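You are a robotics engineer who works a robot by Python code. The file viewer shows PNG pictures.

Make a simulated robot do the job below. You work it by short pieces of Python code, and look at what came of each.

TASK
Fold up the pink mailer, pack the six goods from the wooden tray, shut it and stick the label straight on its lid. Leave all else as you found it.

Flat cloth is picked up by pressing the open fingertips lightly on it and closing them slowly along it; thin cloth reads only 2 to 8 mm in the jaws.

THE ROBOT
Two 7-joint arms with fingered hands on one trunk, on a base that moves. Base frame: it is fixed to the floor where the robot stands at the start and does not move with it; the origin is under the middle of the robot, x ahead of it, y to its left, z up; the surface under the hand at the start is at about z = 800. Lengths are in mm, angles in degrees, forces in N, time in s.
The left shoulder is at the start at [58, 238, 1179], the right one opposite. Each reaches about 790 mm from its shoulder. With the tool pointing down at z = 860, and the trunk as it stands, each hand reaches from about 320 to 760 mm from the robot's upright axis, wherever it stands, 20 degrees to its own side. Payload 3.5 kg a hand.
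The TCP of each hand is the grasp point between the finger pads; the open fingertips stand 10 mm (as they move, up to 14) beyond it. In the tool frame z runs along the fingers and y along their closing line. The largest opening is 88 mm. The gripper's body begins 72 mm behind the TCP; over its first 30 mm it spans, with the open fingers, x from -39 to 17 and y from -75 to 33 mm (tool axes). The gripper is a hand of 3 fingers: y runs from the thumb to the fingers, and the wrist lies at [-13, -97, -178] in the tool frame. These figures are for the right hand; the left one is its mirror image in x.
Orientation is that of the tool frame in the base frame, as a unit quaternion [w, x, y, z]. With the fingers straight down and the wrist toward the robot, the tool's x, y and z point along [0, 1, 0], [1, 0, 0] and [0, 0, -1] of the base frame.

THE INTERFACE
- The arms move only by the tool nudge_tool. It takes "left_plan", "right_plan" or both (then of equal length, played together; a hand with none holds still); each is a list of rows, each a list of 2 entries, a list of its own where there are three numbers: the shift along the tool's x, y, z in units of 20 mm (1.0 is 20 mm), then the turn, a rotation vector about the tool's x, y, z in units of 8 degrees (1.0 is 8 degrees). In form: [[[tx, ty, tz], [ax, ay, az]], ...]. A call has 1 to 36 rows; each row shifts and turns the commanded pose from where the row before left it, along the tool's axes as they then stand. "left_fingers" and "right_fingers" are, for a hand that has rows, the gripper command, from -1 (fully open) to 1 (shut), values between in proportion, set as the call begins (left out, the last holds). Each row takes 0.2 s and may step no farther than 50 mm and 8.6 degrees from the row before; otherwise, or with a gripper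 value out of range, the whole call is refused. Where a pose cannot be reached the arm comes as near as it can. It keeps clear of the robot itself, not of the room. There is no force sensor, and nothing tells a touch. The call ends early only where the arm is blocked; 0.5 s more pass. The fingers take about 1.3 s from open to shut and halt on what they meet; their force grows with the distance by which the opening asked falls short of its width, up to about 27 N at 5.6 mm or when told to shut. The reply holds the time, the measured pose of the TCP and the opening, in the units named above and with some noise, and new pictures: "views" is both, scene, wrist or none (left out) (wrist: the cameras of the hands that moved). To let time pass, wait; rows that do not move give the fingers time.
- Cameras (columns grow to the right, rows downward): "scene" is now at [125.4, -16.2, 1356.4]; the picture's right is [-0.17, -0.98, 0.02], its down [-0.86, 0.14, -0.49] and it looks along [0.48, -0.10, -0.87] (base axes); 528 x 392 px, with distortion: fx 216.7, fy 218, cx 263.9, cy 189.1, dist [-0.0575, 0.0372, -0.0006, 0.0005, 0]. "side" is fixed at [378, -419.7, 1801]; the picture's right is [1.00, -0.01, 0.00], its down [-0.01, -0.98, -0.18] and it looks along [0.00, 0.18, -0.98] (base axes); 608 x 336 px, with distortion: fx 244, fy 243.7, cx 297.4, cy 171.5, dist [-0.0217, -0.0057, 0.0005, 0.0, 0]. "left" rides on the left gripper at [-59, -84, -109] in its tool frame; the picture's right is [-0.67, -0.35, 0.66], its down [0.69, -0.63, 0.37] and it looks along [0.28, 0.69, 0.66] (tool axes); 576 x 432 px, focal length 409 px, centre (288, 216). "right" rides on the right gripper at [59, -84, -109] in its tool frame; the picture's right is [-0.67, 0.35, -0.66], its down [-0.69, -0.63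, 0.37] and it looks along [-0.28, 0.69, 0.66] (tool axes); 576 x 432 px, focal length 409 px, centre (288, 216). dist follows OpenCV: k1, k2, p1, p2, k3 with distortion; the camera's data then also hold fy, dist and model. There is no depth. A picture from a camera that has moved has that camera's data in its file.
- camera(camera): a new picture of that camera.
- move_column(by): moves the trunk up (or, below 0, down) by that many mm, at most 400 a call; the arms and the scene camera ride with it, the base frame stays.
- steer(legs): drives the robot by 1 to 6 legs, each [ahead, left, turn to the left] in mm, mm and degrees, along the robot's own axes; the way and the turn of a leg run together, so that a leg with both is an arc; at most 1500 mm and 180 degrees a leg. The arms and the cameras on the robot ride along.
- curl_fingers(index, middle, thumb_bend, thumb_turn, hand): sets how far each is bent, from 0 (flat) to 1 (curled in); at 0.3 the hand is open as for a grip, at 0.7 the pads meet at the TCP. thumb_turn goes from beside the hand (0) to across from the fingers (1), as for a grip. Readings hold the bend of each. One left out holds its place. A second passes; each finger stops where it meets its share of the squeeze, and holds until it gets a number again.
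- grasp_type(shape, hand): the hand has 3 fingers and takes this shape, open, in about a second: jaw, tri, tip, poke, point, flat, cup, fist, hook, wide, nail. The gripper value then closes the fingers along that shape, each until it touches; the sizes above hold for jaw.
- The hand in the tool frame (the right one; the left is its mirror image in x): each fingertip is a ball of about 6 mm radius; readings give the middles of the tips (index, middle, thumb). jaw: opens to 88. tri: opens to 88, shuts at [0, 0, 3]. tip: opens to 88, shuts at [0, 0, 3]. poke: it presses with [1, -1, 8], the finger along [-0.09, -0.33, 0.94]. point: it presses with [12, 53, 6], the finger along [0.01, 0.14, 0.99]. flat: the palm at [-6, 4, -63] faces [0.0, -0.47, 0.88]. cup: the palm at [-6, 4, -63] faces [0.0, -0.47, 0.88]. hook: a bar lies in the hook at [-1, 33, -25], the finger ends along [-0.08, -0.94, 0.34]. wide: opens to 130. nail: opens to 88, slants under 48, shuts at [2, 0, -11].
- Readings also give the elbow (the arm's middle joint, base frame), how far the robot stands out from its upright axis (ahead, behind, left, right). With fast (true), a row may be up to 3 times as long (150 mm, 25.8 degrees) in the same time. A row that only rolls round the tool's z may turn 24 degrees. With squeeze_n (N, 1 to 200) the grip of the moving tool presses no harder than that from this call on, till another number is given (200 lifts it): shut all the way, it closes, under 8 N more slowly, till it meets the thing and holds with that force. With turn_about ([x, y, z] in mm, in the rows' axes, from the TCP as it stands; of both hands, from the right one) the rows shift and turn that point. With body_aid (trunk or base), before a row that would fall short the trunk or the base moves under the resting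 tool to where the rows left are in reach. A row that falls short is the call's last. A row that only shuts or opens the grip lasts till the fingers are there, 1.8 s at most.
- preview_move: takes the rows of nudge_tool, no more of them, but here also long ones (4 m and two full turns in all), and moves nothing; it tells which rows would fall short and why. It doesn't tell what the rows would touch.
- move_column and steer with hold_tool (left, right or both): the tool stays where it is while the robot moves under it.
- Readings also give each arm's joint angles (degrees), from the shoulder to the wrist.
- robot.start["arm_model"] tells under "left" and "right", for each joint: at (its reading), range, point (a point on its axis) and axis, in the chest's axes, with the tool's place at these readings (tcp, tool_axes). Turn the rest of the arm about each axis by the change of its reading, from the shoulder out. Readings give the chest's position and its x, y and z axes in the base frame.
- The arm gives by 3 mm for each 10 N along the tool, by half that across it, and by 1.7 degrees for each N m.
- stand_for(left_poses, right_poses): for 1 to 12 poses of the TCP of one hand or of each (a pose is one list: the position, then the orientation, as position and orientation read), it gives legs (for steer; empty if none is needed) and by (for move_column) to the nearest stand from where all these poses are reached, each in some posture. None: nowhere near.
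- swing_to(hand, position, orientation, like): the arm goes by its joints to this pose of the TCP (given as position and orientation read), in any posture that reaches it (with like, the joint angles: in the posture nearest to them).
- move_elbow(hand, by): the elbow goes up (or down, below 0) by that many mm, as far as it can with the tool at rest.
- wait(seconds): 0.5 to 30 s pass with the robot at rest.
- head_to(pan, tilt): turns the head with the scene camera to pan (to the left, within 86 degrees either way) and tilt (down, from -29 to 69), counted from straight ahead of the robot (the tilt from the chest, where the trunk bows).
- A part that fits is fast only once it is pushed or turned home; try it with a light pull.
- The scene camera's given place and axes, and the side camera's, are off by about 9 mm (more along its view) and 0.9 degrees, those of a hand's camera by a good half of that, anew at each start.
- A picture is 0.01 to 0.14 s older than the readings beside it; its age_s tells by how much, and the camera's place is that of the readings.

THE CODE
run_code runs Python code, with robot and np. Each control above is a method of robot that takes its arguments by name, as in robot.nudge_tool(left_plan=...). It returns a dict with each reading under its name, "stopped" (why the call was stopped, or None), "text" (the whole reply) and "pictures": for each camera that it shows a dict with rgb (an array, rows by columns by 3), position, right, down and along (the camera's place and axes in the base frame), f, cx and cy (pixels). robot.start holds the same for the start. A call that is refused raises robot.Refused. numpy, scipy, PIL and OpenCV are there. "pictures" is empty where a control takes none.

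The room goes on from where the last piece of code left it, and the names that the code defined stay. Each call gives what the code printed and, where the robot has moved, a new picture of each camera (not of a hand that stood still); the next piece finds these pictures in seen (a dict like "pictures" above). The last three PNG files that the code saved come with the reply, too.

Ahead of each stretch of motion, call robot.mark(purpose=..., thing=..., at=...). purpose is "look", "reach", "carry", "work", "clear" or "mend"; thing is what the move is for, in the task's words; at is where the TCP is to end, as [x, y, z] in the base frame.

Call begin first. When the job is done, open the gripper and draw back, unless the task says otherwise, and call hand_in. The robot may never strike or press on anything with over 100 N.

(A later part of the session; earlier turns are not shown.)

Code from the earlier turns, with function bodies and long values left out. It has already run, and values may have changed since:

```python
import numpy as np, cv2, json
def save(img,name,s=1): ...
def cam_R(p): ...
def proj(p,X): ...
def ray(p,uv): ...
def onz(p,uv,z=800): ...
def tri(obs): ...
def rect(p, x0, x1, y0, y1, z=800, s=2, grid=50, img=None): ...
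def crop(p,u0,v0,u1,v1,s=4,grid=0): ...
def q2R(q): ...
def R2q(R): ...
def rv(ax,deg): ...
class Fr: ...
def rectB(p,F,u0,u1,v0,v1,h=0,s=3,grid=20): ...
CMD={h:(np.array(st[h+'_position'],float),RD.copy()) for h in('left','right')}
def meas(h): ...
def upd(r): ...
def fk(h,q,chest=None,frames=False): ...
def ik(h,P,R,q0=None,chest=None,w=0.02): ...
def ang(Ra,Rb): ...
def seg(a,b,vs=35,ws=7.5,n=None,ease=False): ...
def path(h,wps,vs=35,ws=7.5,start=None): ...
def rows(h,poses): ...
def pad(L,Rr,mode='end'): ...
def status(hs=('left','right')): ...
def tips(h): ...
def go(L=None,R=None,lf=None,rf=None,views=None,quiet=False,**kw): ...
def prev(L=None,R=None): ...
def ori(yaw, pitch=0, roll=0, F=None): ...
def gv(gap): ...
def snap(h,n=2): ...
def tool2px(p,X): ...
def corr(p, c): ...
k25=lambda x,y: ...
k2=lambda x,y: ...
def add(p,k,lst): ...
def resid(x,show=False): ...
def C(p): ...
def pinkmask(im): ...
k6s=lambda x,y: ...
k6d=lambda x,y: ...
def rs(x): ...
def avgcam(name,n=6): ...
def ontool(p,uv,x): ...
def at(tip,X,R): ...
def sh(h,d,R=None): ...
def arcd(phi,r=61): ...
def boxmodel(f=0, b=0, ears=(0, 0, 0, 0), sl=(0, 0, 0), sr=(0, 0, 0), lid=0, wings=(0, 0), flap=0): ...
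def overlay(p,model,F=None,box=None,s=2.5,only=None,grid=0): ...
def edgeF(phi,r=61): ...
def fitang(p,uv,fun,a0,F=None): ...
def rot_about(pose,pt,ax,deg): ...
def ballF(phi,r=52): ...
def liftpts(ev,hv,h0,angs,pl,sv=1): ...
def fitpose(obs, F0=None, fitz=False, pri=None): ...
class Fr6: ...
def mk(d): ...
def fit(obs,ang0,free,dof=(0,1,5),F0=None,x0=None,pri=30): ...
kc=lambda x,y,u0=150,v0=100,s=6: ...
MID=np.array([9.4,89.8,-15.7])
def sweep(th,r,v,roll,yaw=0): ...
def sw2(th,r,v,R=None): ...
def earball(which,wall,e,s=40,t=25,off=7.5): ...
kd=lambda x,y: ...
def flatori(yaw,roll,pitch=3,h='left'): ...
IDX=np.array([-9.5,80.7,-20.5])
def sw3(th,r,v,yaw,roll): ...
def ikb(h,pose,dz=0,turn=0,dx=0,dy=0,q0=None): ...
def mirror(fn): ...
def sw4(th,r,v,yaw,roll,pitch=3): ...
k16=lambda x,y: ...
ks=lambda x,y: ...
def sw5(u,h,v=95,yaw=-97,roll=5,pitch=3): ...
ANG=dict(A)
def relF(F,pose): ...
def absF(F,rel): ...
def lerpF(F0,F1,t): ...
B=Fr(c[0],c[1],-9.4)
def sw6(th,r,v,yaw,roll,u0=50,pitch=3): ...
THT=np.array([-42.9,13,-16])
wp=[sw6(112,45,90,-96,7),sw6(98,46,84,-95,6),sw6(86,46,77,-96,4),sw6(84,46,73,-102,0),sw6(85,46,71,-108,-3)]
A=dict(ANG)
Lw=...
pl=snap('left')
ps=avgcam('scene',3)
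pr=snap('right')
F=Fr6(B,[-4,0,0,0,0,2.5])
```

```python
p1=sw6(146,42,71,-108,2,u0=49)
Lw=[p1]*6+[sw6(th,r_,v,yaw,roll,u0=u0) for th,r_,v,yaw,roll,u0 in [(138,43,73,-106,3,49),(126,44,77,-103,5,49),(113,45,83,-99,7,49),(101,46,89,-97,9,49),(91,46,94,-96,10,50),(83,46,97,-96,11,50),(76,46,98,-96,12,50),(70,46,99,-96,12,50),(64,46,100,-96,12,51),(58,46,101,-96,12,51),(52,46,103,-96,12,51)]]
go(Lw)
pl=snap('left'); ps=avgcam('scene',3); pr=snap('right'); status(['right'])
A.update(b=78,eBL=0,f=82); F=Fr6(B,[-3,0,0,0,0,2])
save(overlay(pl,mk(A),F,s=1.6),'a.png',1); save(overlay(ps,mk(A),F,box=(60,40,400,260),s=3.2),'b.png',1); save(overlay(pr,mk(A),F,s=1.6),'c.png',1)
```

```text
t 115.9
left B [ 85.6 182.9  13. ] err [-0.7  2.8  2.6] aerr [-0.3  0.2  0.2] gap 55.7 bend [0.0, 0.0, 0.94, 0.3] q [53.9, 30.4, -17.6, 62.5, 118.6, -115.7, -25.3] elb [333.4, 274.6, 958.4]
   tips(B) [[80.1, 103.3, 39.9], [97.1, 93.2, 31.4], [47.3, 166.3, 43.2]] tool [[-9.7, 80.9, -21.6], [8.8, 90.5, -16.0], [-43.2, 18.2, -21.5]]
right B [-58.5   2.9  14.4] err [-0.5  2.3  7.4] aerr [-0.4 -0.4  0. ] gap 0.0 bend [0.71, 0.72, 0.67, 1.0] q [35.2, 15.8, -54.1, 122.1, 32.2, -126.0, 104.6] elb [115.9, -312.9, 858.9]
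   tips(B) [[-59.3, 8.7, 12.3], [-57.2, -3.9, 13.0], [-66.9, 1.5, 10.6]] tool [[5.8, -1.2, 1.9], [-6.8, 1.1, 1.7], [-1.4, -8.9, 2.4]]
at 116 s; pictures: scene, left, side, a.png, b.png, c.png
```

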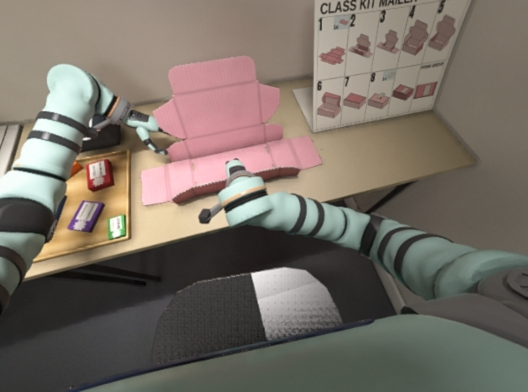

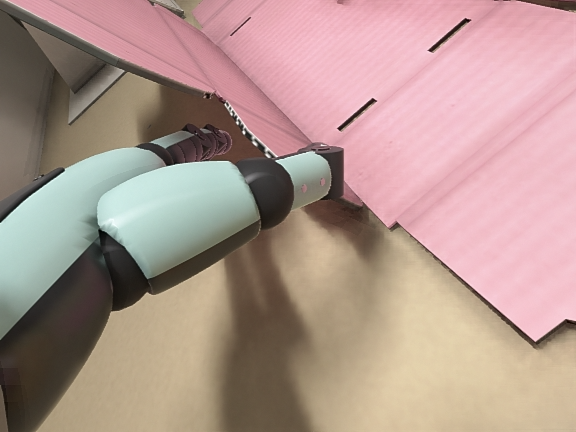

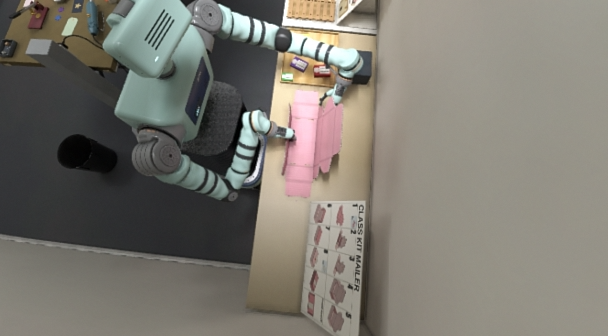

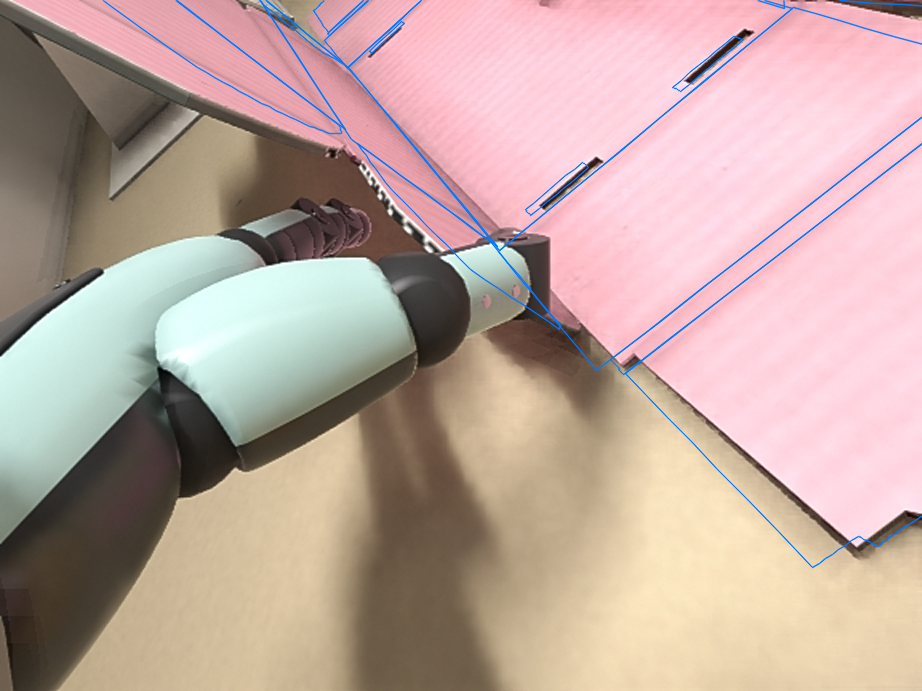

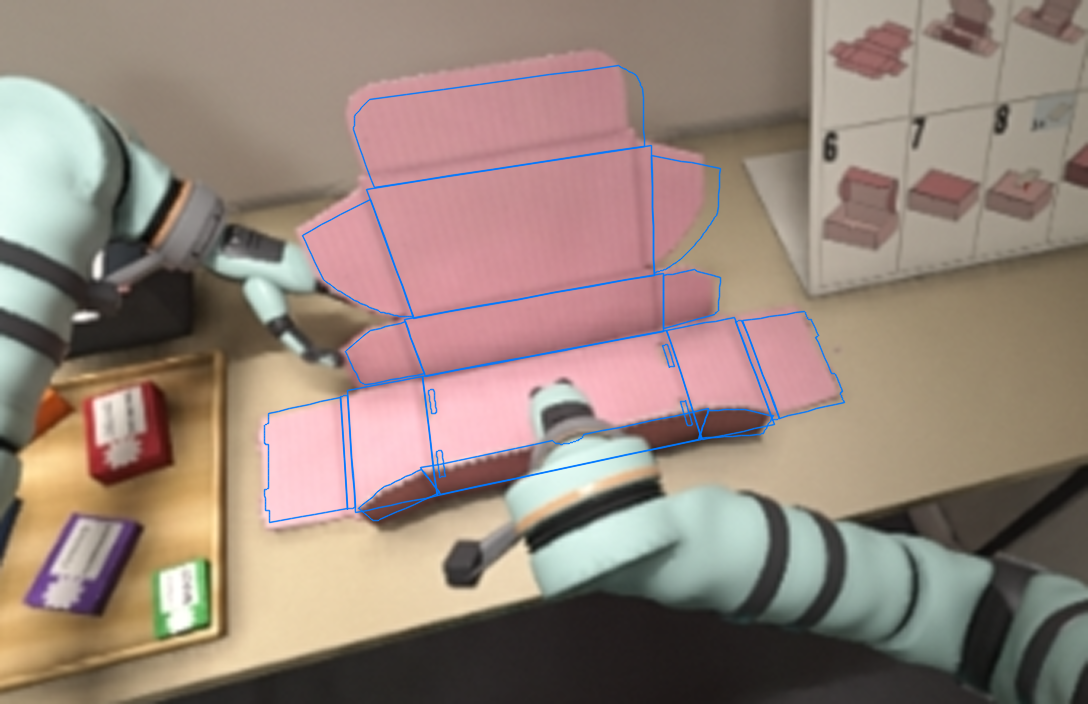

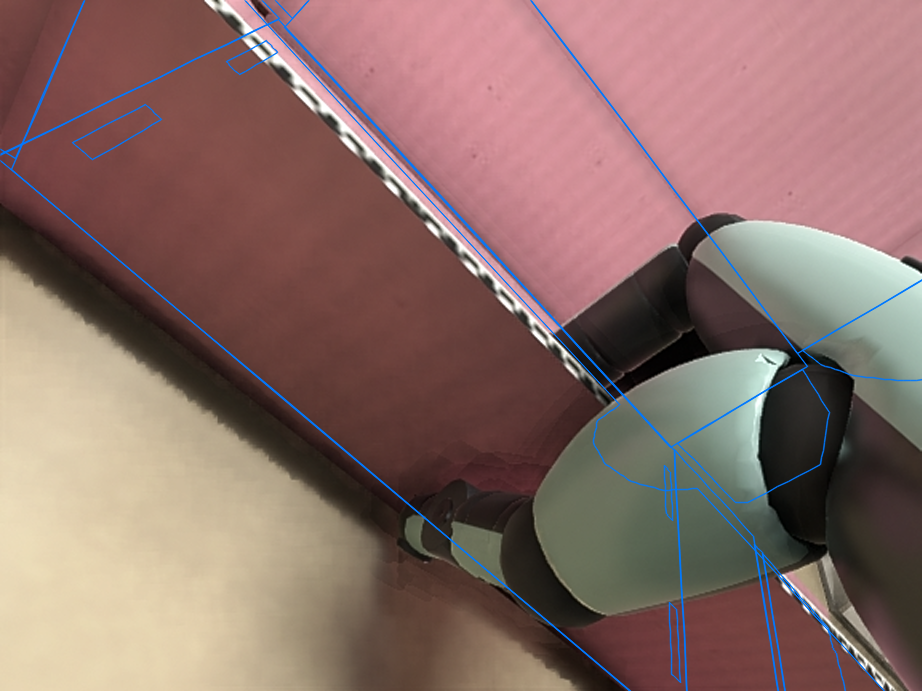

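```python
obs=[(pl,k16(542,206),'slot11',(1,2)),(pl,k16(599,159),'slot11',(0,3)),(pl,k16(687,81),'slot-11',(1,2)),(pl,k16(750,31),'slot-11',(0,3)),(pl,k16(624,365),'outerL',1),(pl,k16(858,549),'innerL',1),
(ps,ks(362,86),'flap',3),(ps,ks(596,50),'flap',4),(ps,ks(268,529),'innerL',10),(ps,ks(802,308),'innerR',1),(ps,ks(838,400),'innerR',10),(pl,k16(347,147),'back',1),(ps,ks(361,178),'lid',1),(ps,ks(633,129),'lid',2),(pl,k16(580,330),'eBL',2),(pl,k16(187,100),'wL',5)]
x,A=fit(obs,A,['b','lid','eBL','wL'],dof=(0,1,5))
F=Fr6(B,x)
save(overlay(pl,mk(A),F,s=1.6),'a.png',1); save(overlay(ps,mk(A),F,box=(60,40,400,260),s=3.2),'b.png',1); save(overlay(pr,mk(A),F,s=1.6),'c.png',1)
```

```text
pose [-4.8  1.8  0.   0.   0.   3.4] {'b': 72.9, 'lid': -5.1, 'eBL': -1.4, 'wL': 5.3} res [ 0.4  0.2 20.6 19.6  0.7  2.1  1.3  1.5  0.8  1.2  1.7  2.   0.6  1.3
  0.9  0.6]
at 116 s; pictures: a.png, b.png, c.png
```

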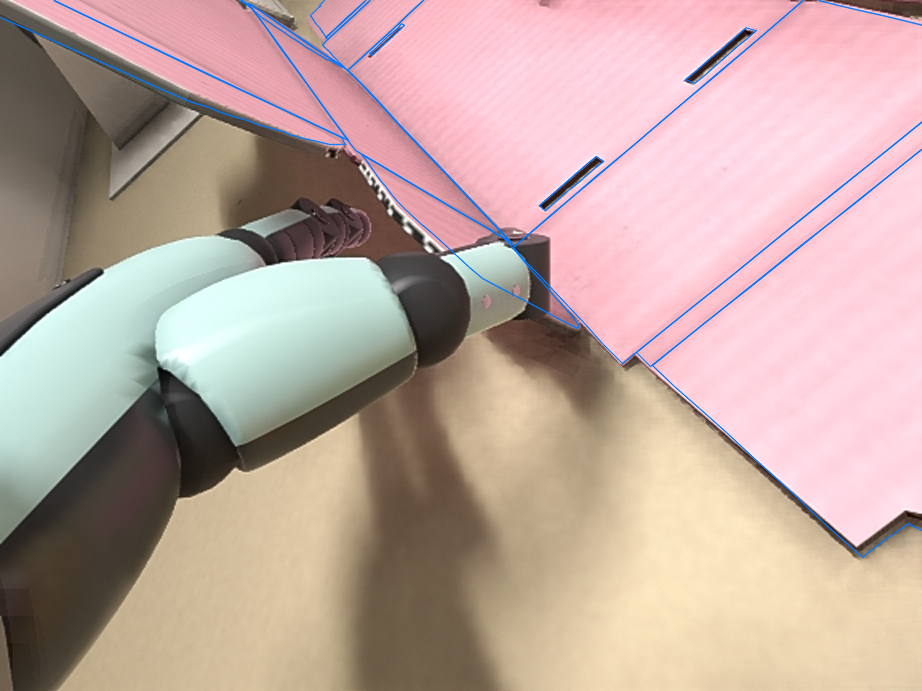

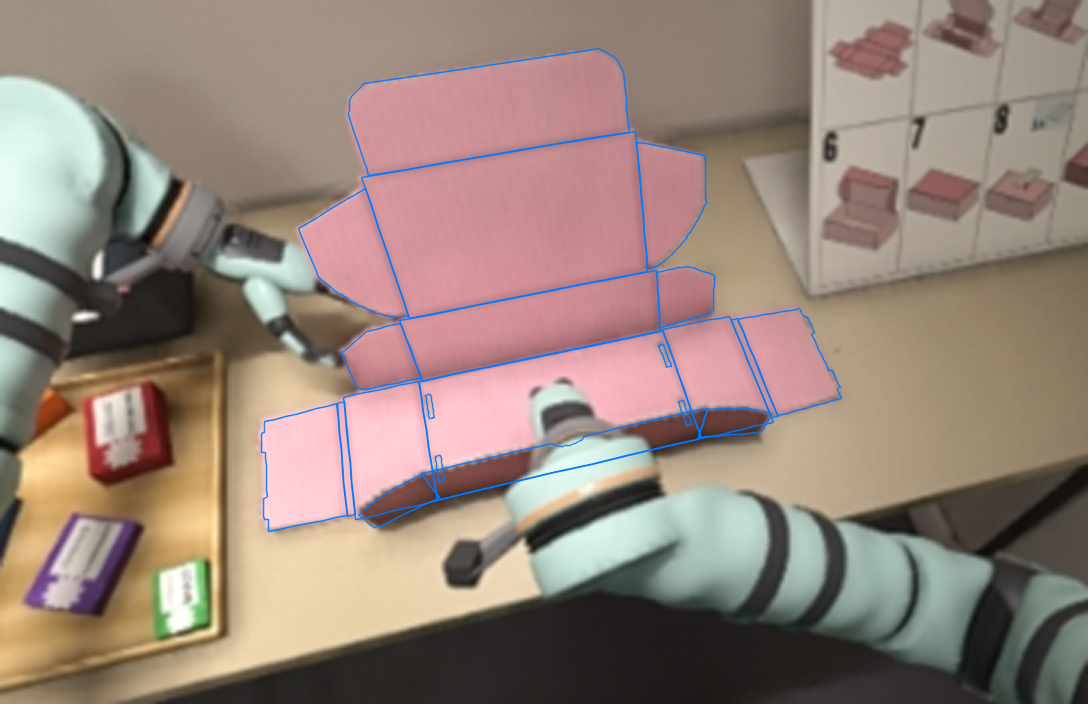

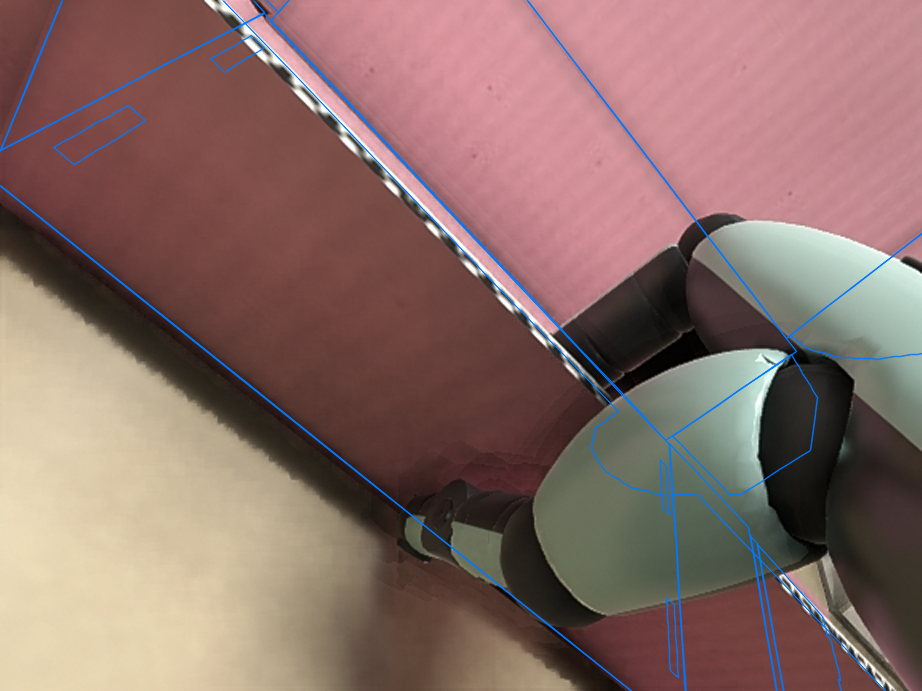

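```python
c=B.p((-4.8,1.8,0)); B=Fr(c[0],c[1],-6.0); ANG=dict(A)
IDX=np.array([-9.6,80.8,-21.]); MID=np.array([8.9,89.8,-15.8])
ERRL=np.array([-0.7,2.6,2.3])
def earpose(which,wall,e,s,t,R,h='left',err=ERRL,off=7.0):
    sx=np.array([1,1,1]) if h=='left' else np.array([-1,1,1])
    c=earball(which,wall,e,s,t,off); n=earball(which,wall,e,s,t,off+1)-c
    d=B.R.T@(R@((IDX-MID)*sx)); c=c+n*max(0,-d@n)
    return at(MID*sx,c-err,R)
def show(P,h='left'):
    sx=np.array([1,1,1]) if h=='left' else np.array([-1,1,1])
    for p in P: print([B.inv(p[0]+p[1]@(np.array(t)*sx)).round(0).tolist() for t in (IDX,MID,(-43,16,-20))])
es=[-12,8,28,48,66,84,102,118,132,142,148]
Ein=[earpose('BL',75,e,np.interp(e,[0,60,90,140],[35,29,37,43]),np.interp(e,[0,148],[30,17]),flatori(-97,8)) for e in es]
pre=[earpose('BL',73,-25,22,30,flatori(-99,10))]
show([CMD['left']]+pre+Ein)
Lw=pre+Ein
r=prev(L=Lw)
```

```text
[[91.0, 93.0, 36.0], [107.0, 83.0, 28.0], [62.0, 160.0, 39.0]]
[[82.0, 121.0, 25.0], [99.0, 110.0, 17.0], [54.0, 188.0, 26.0]]
[[80.0, 141.0, 26.0], [98.0, 130.0, 19.0], [51.0, 207.0, 26.0]]
[[66.0, 149.0, 29.0], [83.0, 139.0, 22.0], [36.0, 216.0, 29.0]]
[[48.0, 149.0, 32.0], [65.0, 139.0, 25.0], [19.0, 216.0, 32.0]]
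[[33.0, 141.0, 34.0], [50.0, 131.0, 27.0], [3.0, 208.0, 35.0]]
[[22.0, 131.0, 36.0], [39.0, 121.0, 29.0], [-7.0, 198.0, 36.0]]
[[13.0, 123.0, 37.0], [30.0, 113.0, 29.0], [-17.0, 190.0, 37.0]]
[[8.0, 111.0, 36.0], [25.0, 101.0, 29.0], [-22.0, 178.0, 36.0]]
[[8.0, 99.0, 35.0], [25.0, 89.0, 28.0], [-22.0, 166.0, 35.0]]
[[10.0, 89.0, 33.0], [27.0, 79.0, 26.0], [-19.0, 156.0, 33.0]]
[[14.0, 83.0, 31.0], [31.0, 72.0, 24.0], [-16.0, 149.0, 31.0]]
[[17.0, 79.0, 30.0], [34.0, 69.0, 23.0], [-13.0, 146.0, 30.0]]
every row is in reach
left fingertips at the last pose, as now bent (base frame): [[437.0, -19.0, 832.0], [453.0, -31.0, 825.0], [414.0, 49.0, 834.0]]
at 116 s; pictures: scene, side
```

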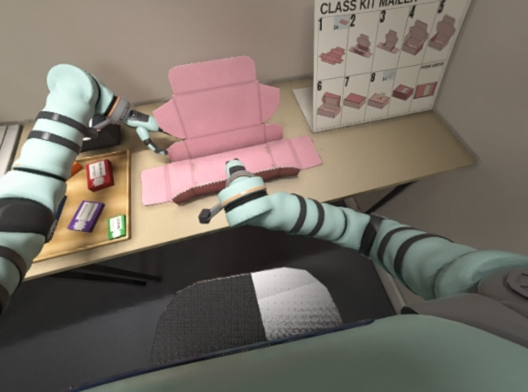

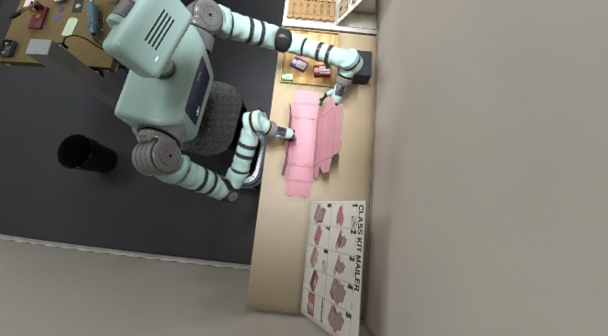

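```python
robot.mark(purpose='work',thing='back-left ear of the pink mailer (fold in)',at=list(map(float,Lw[-1][0])))
go(Lw)
pl=snap('left'); ps=avgcam('scene',3); pr=snap('right'); status(['right'])
A=dict(ANG); A.update(eBL=143,b=75)
save(overlay(pl,mk(A),s=1.6),'a.png',1); save(overlay(ps,mk(A),box=(60,40,400,260),s=3.2),'b.png',1)
```

```text
t 118.8
left B [ 27.  159.7   6.7] err [-1.   1.1  3. ] aerr [-0.   0.   0.1] gap 57.0 bend [0.0, 0.0, 0.94, 0.3] q [39.1, 32.5, -16.8, 90.3, 113.4, -110.8, -16.0] elb [279.4, 316.4, 909.8]
   tips(B) [[16.2, 80.6, 32.0], [33.3, 72.1, 24.0], [-14.3, 145.1, 35.1]] tool [[-9.1, 80.7, -20.4], [9.3, 87.9, -14.4], [-43.6, 18.2, -22.2]]
right B [-53.4   4.3  14.3] err [-0.3  2.3  7.3] aerr [-0.4 -0.4  0. ] gap 0.0 bend [0.71, 0.72, 0.67, 1.0] q [35.2, 15.9, -54.1, 122.0, 32.2, -125.8, 104.6] elb [115.4, -315.0, 859.1]
   tips(B) [[-53.9, 10.1, 12.2], [-52.6, -2.6, 12.9], [-61.9, 3.4, 10.5]] tool [[5.8, -1.2, 1.9], [-6.8, 1.1, 1.7], [-1.4, -8.9, 2.4]]
at 119 s; pictures: scene, left, side, a.png, b.png
```

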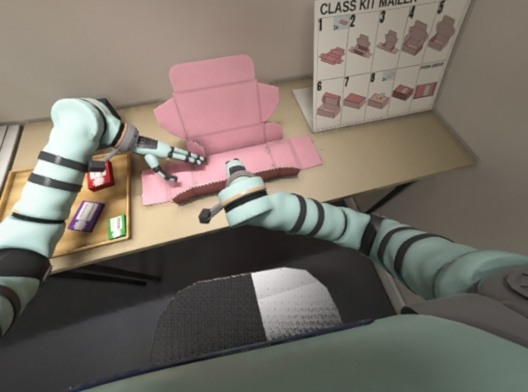

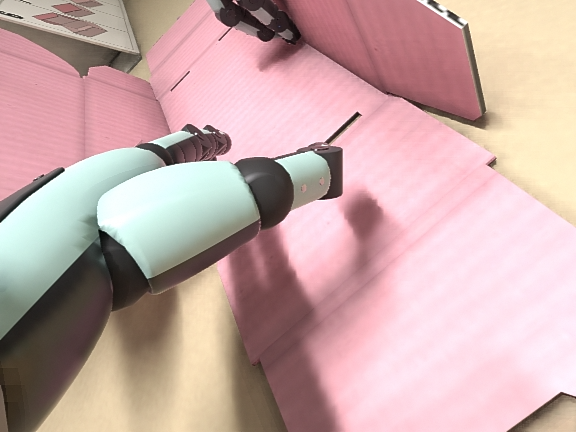

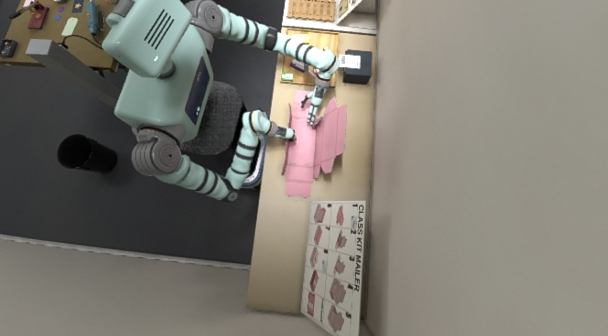

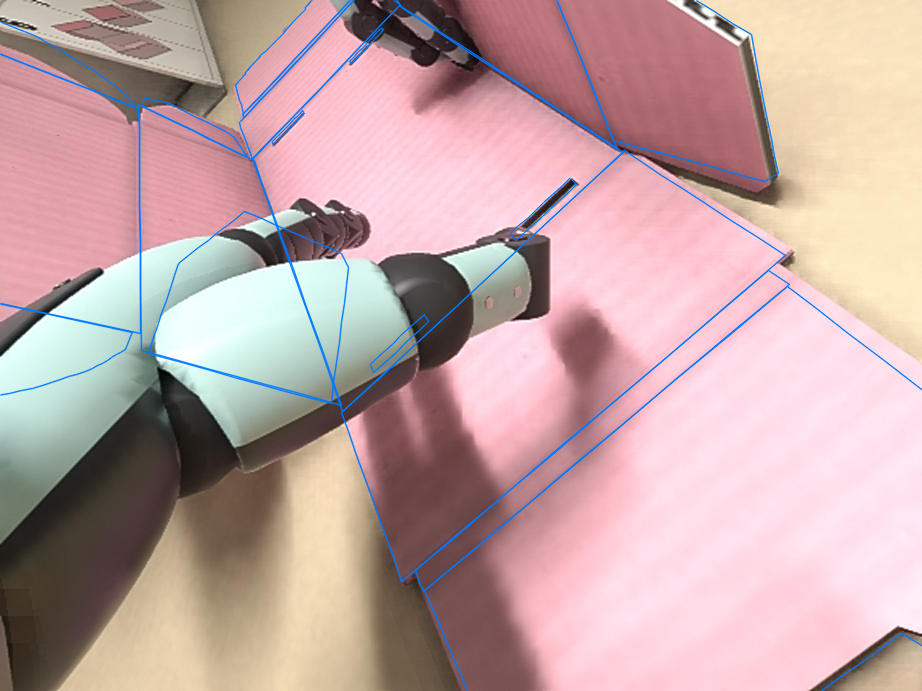

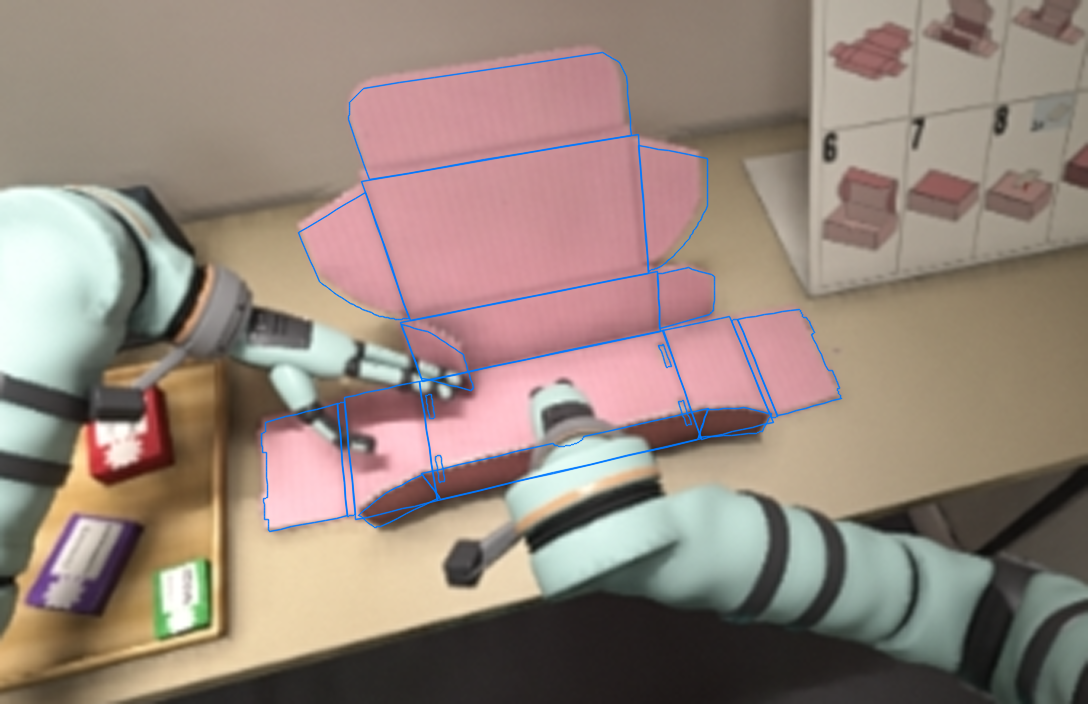

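```python
Eout=[earpose('BL',73,e,np.interp(e,[0,60,90,140],[35,36,39,43]),16,flatori(-96,8)) for e in [140,126,110,96,84,73,62]]
R1=flatori(-92,8)
rnd=[at(MID,(10,152,27)-ERRL,flatori(-94,8)),at(MID,(-35,168,27)-ERRL,R1),at(MID,(-70,170,27)-ERRL,R1),at(MID,(-86,160,27)-ERRL,R1)]
es=[-20,0,22,44,66,86,104,120,133,143,149]
Fin=[earpose('FL',82,e,np.interp(e,[0,100,149],[41,41,42]),np.interp(e,[0,148],[27,17]),flatori(np.interp(e,[0,149],[-92,-86]),8)) for e in es]
Lw=Eout+path('left',rnd,vs=48,start=Eout[-1])+Fin
show(Lw); r=prev(L=Lw)
```

```text
[[13.0, 83.0, 31.0], [30.0, 73.0, 24.0], [-18.0, 150.0, 31.0]]
[[8.0, 93.0, 32.0], [26.0, 83.0, 25.0], [-22.0, 159.0, 32.0]]
[[6.0, 105.0, 33.0], [23.0, 95.0, 26.0], [-25.0, 171.0, 33.0]]
[[6.0, 115.0, 33.0], [24.0, 105.0, 26.0], [-24.0, 181.0, 33.0]]
[[9.0, 123.0, 32.0], [26.0, 113.0, 25.0], [-22.0, 189.0, 32.0]]
[[12.0, 130.0, 31.0], [30.0, 119.0, 24.0], [-18.0, 196.0, 31.0]]
[[17.0, 135.0, 29.0], [34.0, 125.0, 22.0], [-14.0, 201.0, 30.0]]
[[-7.0, 159.0, 32.0], [11.0, 149.0, 25.0], [-40.0, 224.0, 32.0]]
[[-30.0, 167.0, 32.0], [-12.0, 157.0, 25.0], [-64.0, 231.0, 32.0]]
[[-52.0, 174.0, 32.0], [-34.0, 165.0, 25.0], [-88.0, 238.0, 32.0]]
[[-87.0, 176.0, 32.0], [-69.0, 167.0, 25.0], [-123.0, 240.0, 32.0]]
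[[-103.0, 166.0, 32.0], [-85.0, 157.0, 25.0], [-139.0, 230.0, 32.0]]
[[-98.0, 147.0, 30.0], [-80.0, 138.0, 23.0], [-133.0, 211.0, 30.0]]
[[-84.0, 152.0, 32.0], [-66.0, 143.0, 24.0], [-120.0, 216.0, 32.0]]
[[-69.0, 151.0, 32.0], [-51.0, 143.0, 25.0], [-105.0, 214.0, 32.0]]
[[-54.0, 144.0, 33.0], [-36.0, 136.0, 26.0], [-91.0, 207.0, 33.0]]
[[-43.0, 133.0, 33.0], [-25.0, 125.0, 26.0], [-81.0, 195.0, 33.0]]
[[-37.0, 119.0, 32.0], [-19.0, 112.0, 25.0], [-76.0, 181.0, 32.0]]
[[-36.0, 106.0, 31.0], [-17.0, 99.0, 24.0], [-76.0, 167.0, 31.0]]
[[-37.0, 97.0, 30.0], [-18.0, 89.0, 23.0], [-77.0, 157.0, 30.0]]
[[-38.0, 91.0, 29.0], [-19.0, 84.0, 22.0], [-79.0, 151.0, 29.0]]
[[-39.0, 86.0, 28.0], [-20.0, 79.0, 21.0], [-80.0, 146.0, 28.0]]
[[-40.0, 82.0, 28.0], [-21.0, 75.0, 21.0], [-81.0, 142.0, 28.0]]
every row is in reach
left fingertips at the last pose, as now bent (base frame): [[380.0, -9.0, 829.0], [389.0, -14.0, 821.0], [346.0, 51.0, 833.0]]
at 120 s; pictures: scene, side
```

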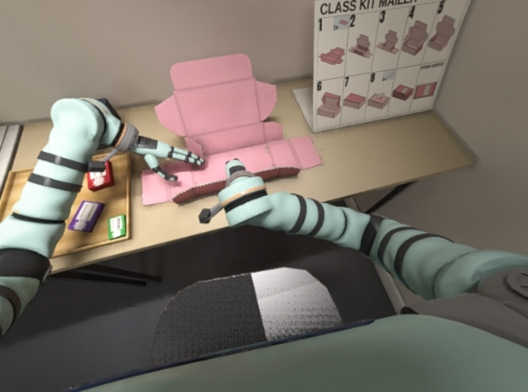

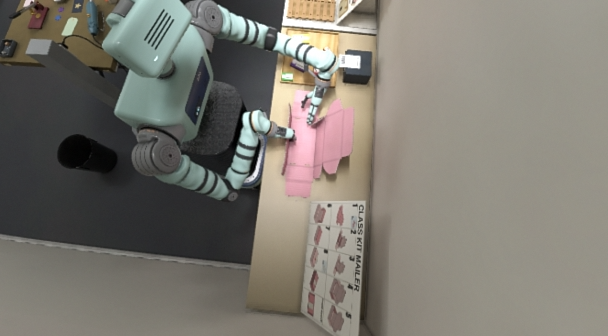

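```python
Fin=[earpose('FL',82,e,np.interp(e,[0,100,149],[41,41,51]),np.interp(e,[0,148],[27,15]),flatori(np.interp(e,[0,149],[-92,-86]),8)) for e in es]
Lw=Eout+path('left',rnd,vs=48,start=Eout[-1])+Fin
robot.mark(purpose='work',thing='front-left ear of the pink mailer (fold in)',at=list(map(float,Lw[-1][0])))
go(Lw)
pl=snap('left'); ps=avgcam('scene',2); status(['right'])
A=dict(ANG); A.update(eBL=72,b=68,eFL=143,f=80)
save(overlay(pl,mk(A),s=1.6),'a.png',1); save(overlay(ps,mk(A),box=(60,40,400,260),s=3.2),'b.png',1)
```

```text
t 125.3
left B [-40.1 156.6   1.3] err [-1.2  2.1  0.7] aerr [-0.4  0.1  0.5] gap 56.9 bend [0.0, 0.0, 0.93, 0.31] q [25.0, 33.3, -14.7, 111.5, 102.6, -103.5, -2.9] elb [210.6, 346.3, 881.7]
   tips(B) [[-36.4, 75.9, 28.8], [-16.8, 71.9, 20.8], [-78.0, 134.4, 29.5]] tool [[-10.9, 81.8, -21.8], [8.9, 88.1, -15.9], [-43.9, 18.1, -21.8]]
right B [-53.1   4.3  14. ] err [0.1 2.4 7. ] aerr [-0.4 -0.3  0. ] gap 0.0 bend [0.71, 0.72, 0.67, 1.0] q [35.3, 15.9, -54.1, 121.9, 32.2, -125.5, 104.6] elb [118.8, -313.9, 860.2]
   tips(B) [[-53.5, 10.2, 11.9], [-52.2, -2.6, 12.5], [-61.5, 3.5, 10.2]] tool [[5.8, -1.2, 1.9], [-6.8, 1.1, 1.7], [-1.4, -8.9, 2.4]]
at 125 s; pictures: scene, left, side, a.png, b.png
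```

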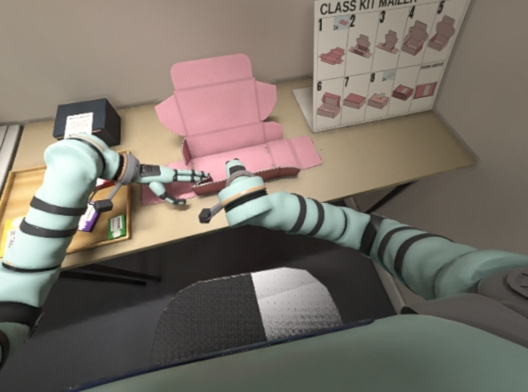

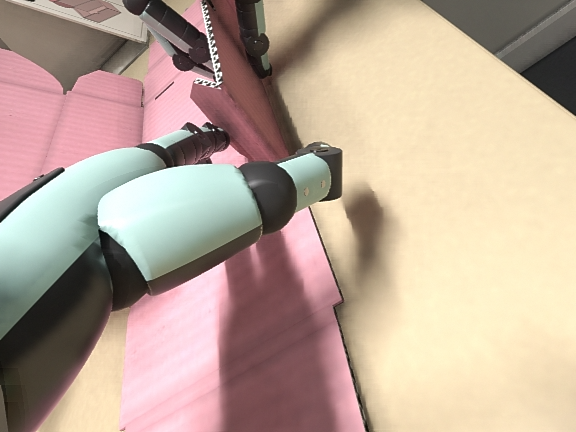

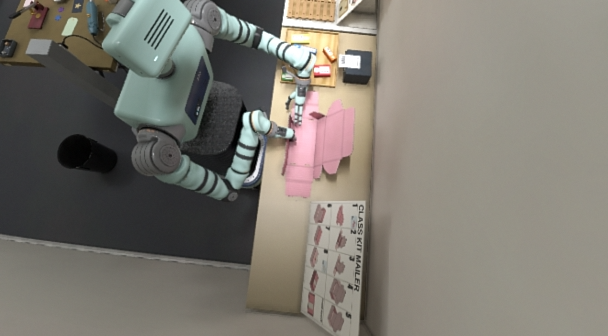

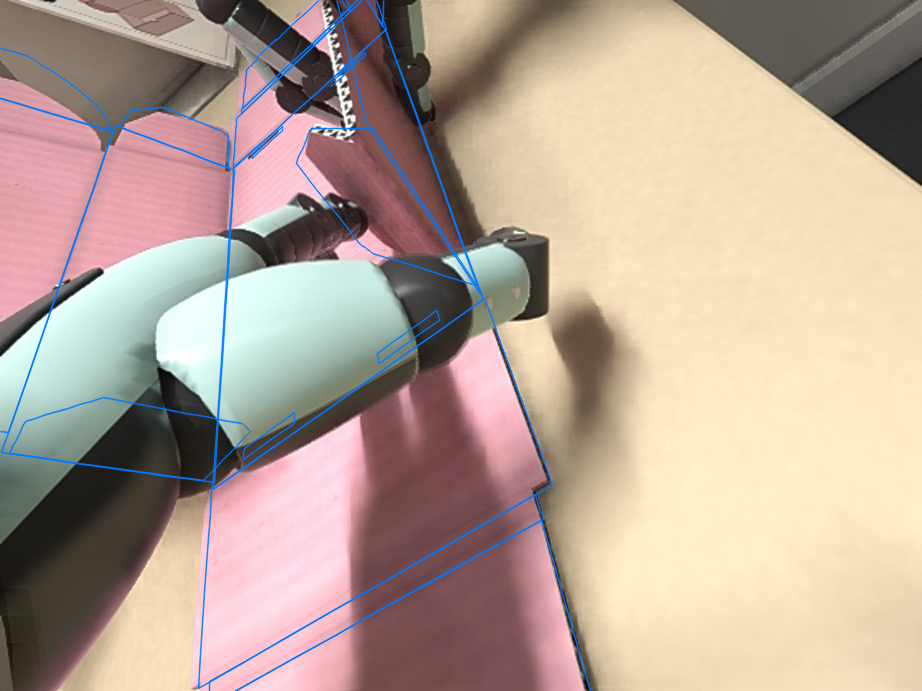

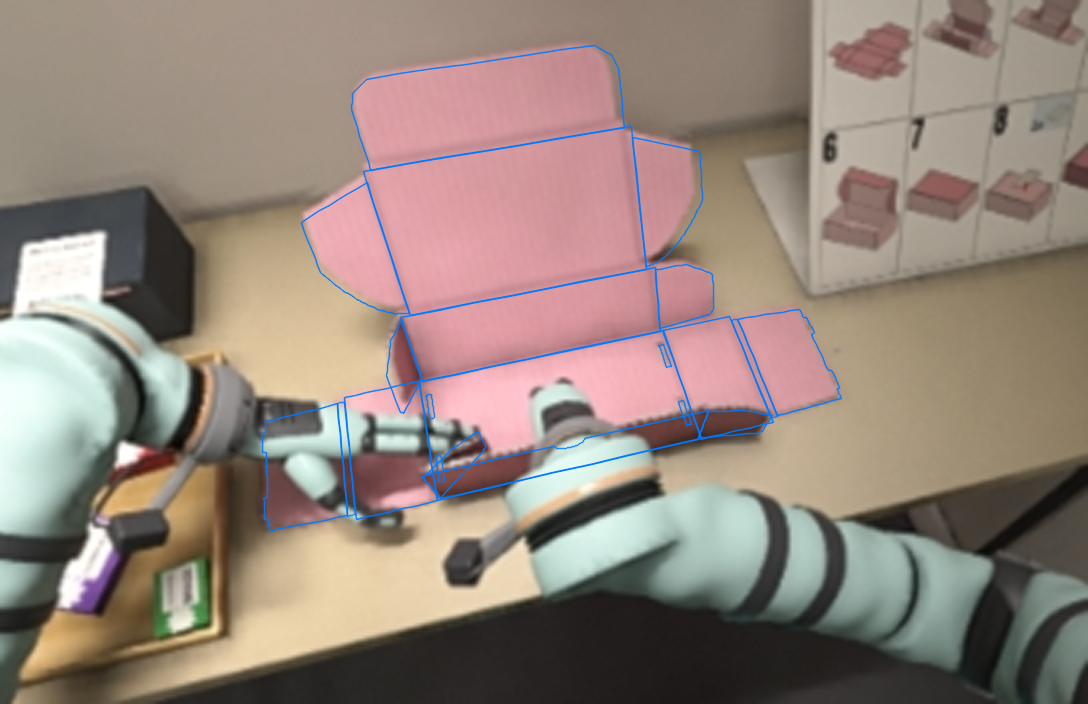

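```python
ANG.update(eBL=78,b=65,eFL=80,f=82)
ERRL=np.array([-1,2.2,1.0])
Fout=[earpose('FL',82,e,np.interp(e,[0,100,149],[41,41,51]),16,flatori(-87,8),err=ERRL) for e in [138,122,106,92,80,68]]
mid=lambda X,yaw,roll=6,pitch=3: at(MID,np.array(X)-ERRL,flatori(yaw,roll,pitch))
ret=path('left',[mid((-42,170,25),-74),mid((-62,210,23),-60),mid((-70,226,17),-54,4)],vs=48,start=Fout[-1])
dn=[mid((-69,228,12),-54,3),mid((-66,227,10.5),-54,2),mid((-62,225,10.5),-54,2)]
inn=[mid((-50,218,10.5),-54,2),mid((-39,211,11),-55,2),mid((-31,206,12),-56,2)]
Lw=Fout+ret+dn+inn
R0=CMD['right']; Rfree=(R0[0]+[0,0,7],R0[1])
def rlift(a):
    p=rot_about(Rfree,(56.5,0,0),(0,1,0),a)[0]; return (p,rv(B.R@[0,1,0],a*0.55)@Rfree[1])
nL=len(Fout)+len(ret)
Rw=[R0]*(nL-1)+[rlift(1),rlift(7),rlift(13),rlift(16.5)]
show(Lw); print(B.inv(Rw[-1][0])); r=prev(Lw,Rw)
```

```text
[[-33.0, 83.0, 29.0], [-14.0, 76.0, 22.0], [-74.0, 144.0, 29.0]]
[[-33.0, 94.0, 29.0], [-14.0, 87.0, 22.0], [-74.0, 155.0, 29.0]]
[[-34.0, 105.0, 29.0], [-16.0, 97.0, 22.0], [-75.0, 165.0, 29.0]]
[[-36.0, 115.0, 29.0], [-17.0, 108.0, 22.0], [-76.0, 176.0, 29.0]]
[[-38.0, 124.0, 28.0], [-19.0, 116.0, 21.0], [-78.0, 184.0, 28.0]]
[[-41.0, 131.0, 28.0], [-23.0, 124.0, 21.0], [-82.0, 192.0, 28.0]]
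[[-51.0, 151.0, 29.0], [-32.0, 146.0, 22.0], [-98.0, 207.0, 29.0]]
[[-61.0, 171.0, 30.0], [-41.0, 168.0, 24.0], [-113.0, 221.0, 29.0]]
[[-71.0, 188.0, 29.0], [-51.0, 187.0, 23.0], [-129.0, 232.0, 28.0]]
[[-81.0, 206.0, 28.0], [-61.0, 208.0, 22.0], [-144.0, 242.0, 27.0]]
[[-89.0, 220.0, 22.0], [-69.0, 224.0, 16.0], [-155.0, 251.0, 20.0]]
[[-88.0, 222.0, 17.0], [-68.0, 226.0, 11.0], [-154.0, 253.0, 14.0]]
[[-85.0, 221.0, 15.0], [-65.0, 225.0, 9.0], [-151.0, 253.0, 11.0]]
[[-81.0, 219.0, 15.0], [-61.0, 223.0, 9.0], [-147.0, 251.0, 11.0]]
[[-69.0, 212.0, 15.0], [-49.0, 216.0, 9.0], [-135.0, 244.0, 11.0]]
[[-58.0, 206.0, 15.0], [-38.0, 209.0, 10.0], [-123.0, 238.0, 12.0]]
[[-50.0, 201.0, 16.0], [-30.0, 204.0, 11.0], [-115.0, 235.0, 13.0]]
[-44.68129948   1.96437319  44.57255112]
every row is in reach
left fingertips at the last pose, as now bent (base frame): [[383.0, 111.0, 815.0], [402.0, 110.0, 813.0], [322.0, 147.0, 817.0]]
right fingertips at the last pose, as now bent (base frame): [[368.0, -84.0, 842.0], [368.0, -96.0, 843.0], [360.0, -89.0, 842.0]]
at 126 s; pictures: scene, side
```

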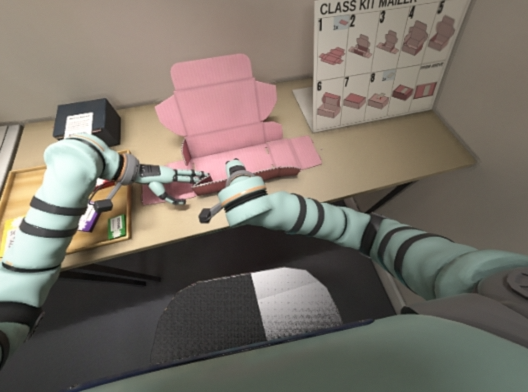

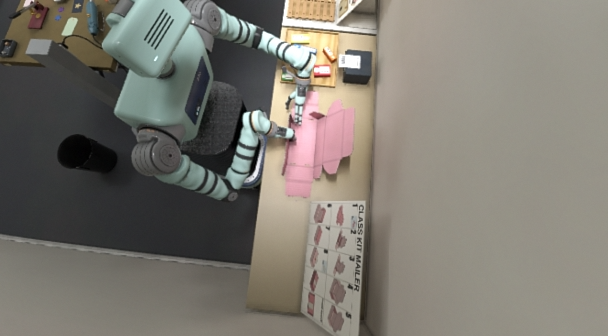

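```python
dn=[mid((-69,226,12),-54,4),mid((-66,225,10.5),-54,4),mid((-62,223,10.5),-54,4)]
inn=[mid((-50,217,10.5),-54,4),mid((-39,211,11),-55,4),mid((-31,206,12),-56,4)]
Lw=Fout+ret+dn+inn
robot.mark(purpose='reach',thing='left side panel of the pink mailer (get under it)',at=list(map(float,Lw[-1][0])))
go(Lw,Rw)
pl=snap('left'); ps=avgcam('scene',2)
save(pl['rgb'],'a.png',1.6); save(crop(ps,60,40,400,260,3.2),'b.png',1)
```

```text
t 130.4
left B [-91.3 271.3  -7.5] err [-1.1  1.2  1.3] aerr [-0.2 -0.1  0.3] gap 56.1 bend [0.0, 0.01, 0.92, 0.32] q [-4.0, 34.4, 6.2, 130.8, 88.9, -94.5, 2.1] elb [70.2, 404.6, 874.9]
   tips(B) [[-51.4, 201.5, 18.2], [-32.5, 205.2, 11.8], [-115.6, 232.8, 18.0]] tool [[-10.3, 81.2, -20.6], [7.5, 89.0, -14.9], [-43.9, 18.1, -21.8]]
right B [-44.8   4.5  46.2] err [-0.1  2.5  1.6] aerr [-0.2 -0.1  0.4] gap 0.0 bend [0.71, 0.71, 0.68, 1.0] q [34.7, 5.2, -40.6, 120.5, 46.6, -141.7, 99.8] elb [126.5, -262.5, 853.0]
   tips(B) [[-44.6, 9.3, 43.5], [-44.5, -5.1, 42.7], [-53.8, 3.6, 43.8]] tool [[4.9, -0.1, 2.6], [-9.5, 0.9, 3.6], [-1.4, -8.9, 2.4]]
at 130 s; pictures: scene, right, left, side, a.png, b.png
```

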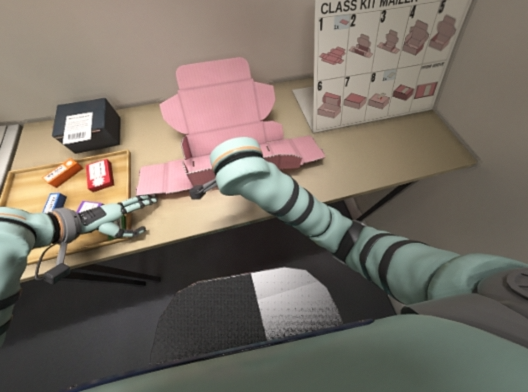

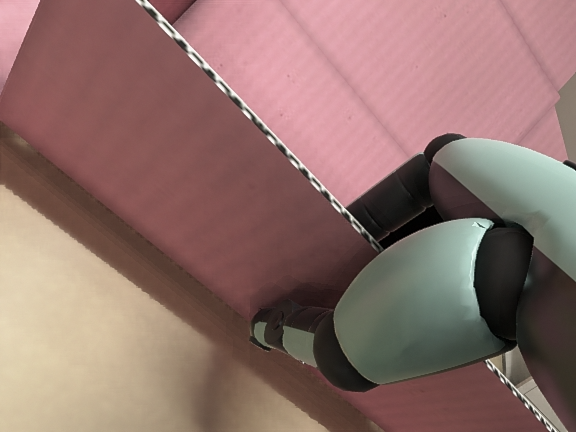

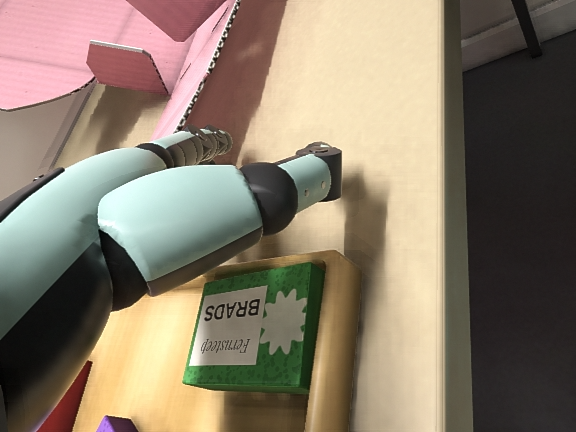

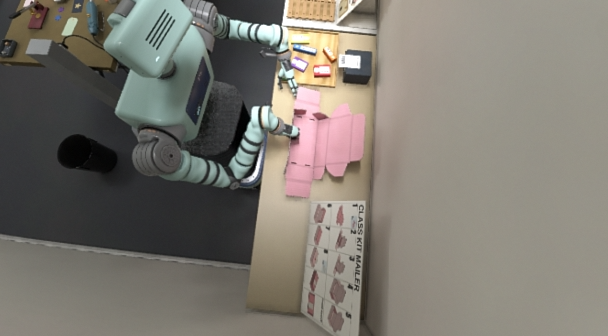

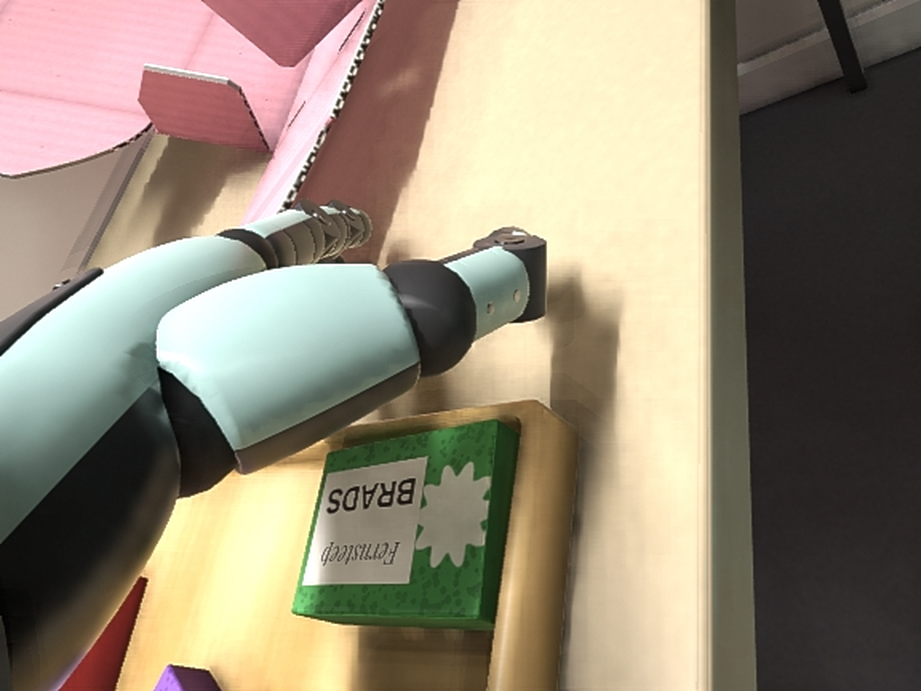

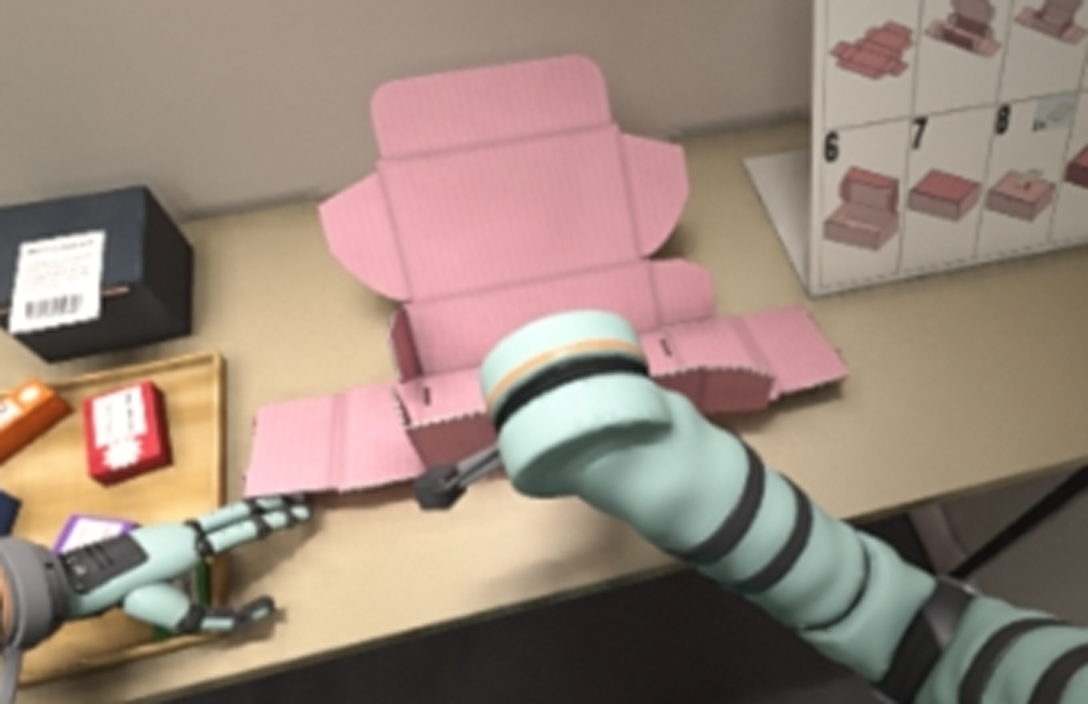

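```python
pr=snap('right')
obs=[(ps,ks(384,84),'flap',3),(ps,ks(574,55),'flap',4),(ps,ks(248,496),'innerL',10),(ps,ks(262,406),'innerL',1),(ps,ks(806,309),'innerR',1),(ps,ks(846,378),'innerR',10),(ps,ks(380,160),'lid',1),(ps,ks(617,125),'lid',2),(ps,ks(424,474),'floor',3),
(pl,k16(144,66),'eBL',4),(pl,k16(228,79),'eBL',3),(pl,k16(272,150),'floor',0),(pl,k16(292,66),'eFL',2),(pr,k16(2,196),'floor',3)]
obs=[o for i,o in enumerate(obs) if i not in(9,10,12)]
x,A=fit(obs,ANG,['b','lid'],dof=(0,1,2,3,4,5),x0=[4,0,16,0,16,-3])
F=Fr6(B,x)
save(overlay(pl,mk(A),F,s=1.6),'a.png',1); save(overlay(ps,mk(A),F,box=(60,40,400,260),s=3.2),'b.png',1); save(overlay(pr,mk(A),F,s=1.6),'c.png',1)
for uv in [(-56.5,107),(56.5,107),(56.5,-107),(-56.5,-107),(-50,235),(-52,176),(50,235)]: print(uv,B.inv(F.p((uv[0],uv[1],0))).round(1))
```

```text
pose [ 7.  -1.4 12.9  0.8 12.9 -0.3] {'b': 53.7, 'lid': -1.4} res [1.8 3.2 4.1 1.9 3.2 0.4 0.3 0.1 1.6 1.8 3.9]
(-56.5, 107) [-47.2 105.9  27. ]
(56.5, 107) [ 62.9 105.4   1.8]
(56.5, -107) [  61.2 -108.6   -1.3]
(-56.5, -107) [ -48.9 -108.1   24. ]
(-50, 235) [-39.9 233.8  27.3]
(-52, 176) [-42.3 174.9  27. ]
(50, 235) [ 57.6 233.4   5. ]
at 130 s; pictures: a.png, b.png, c.png
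```

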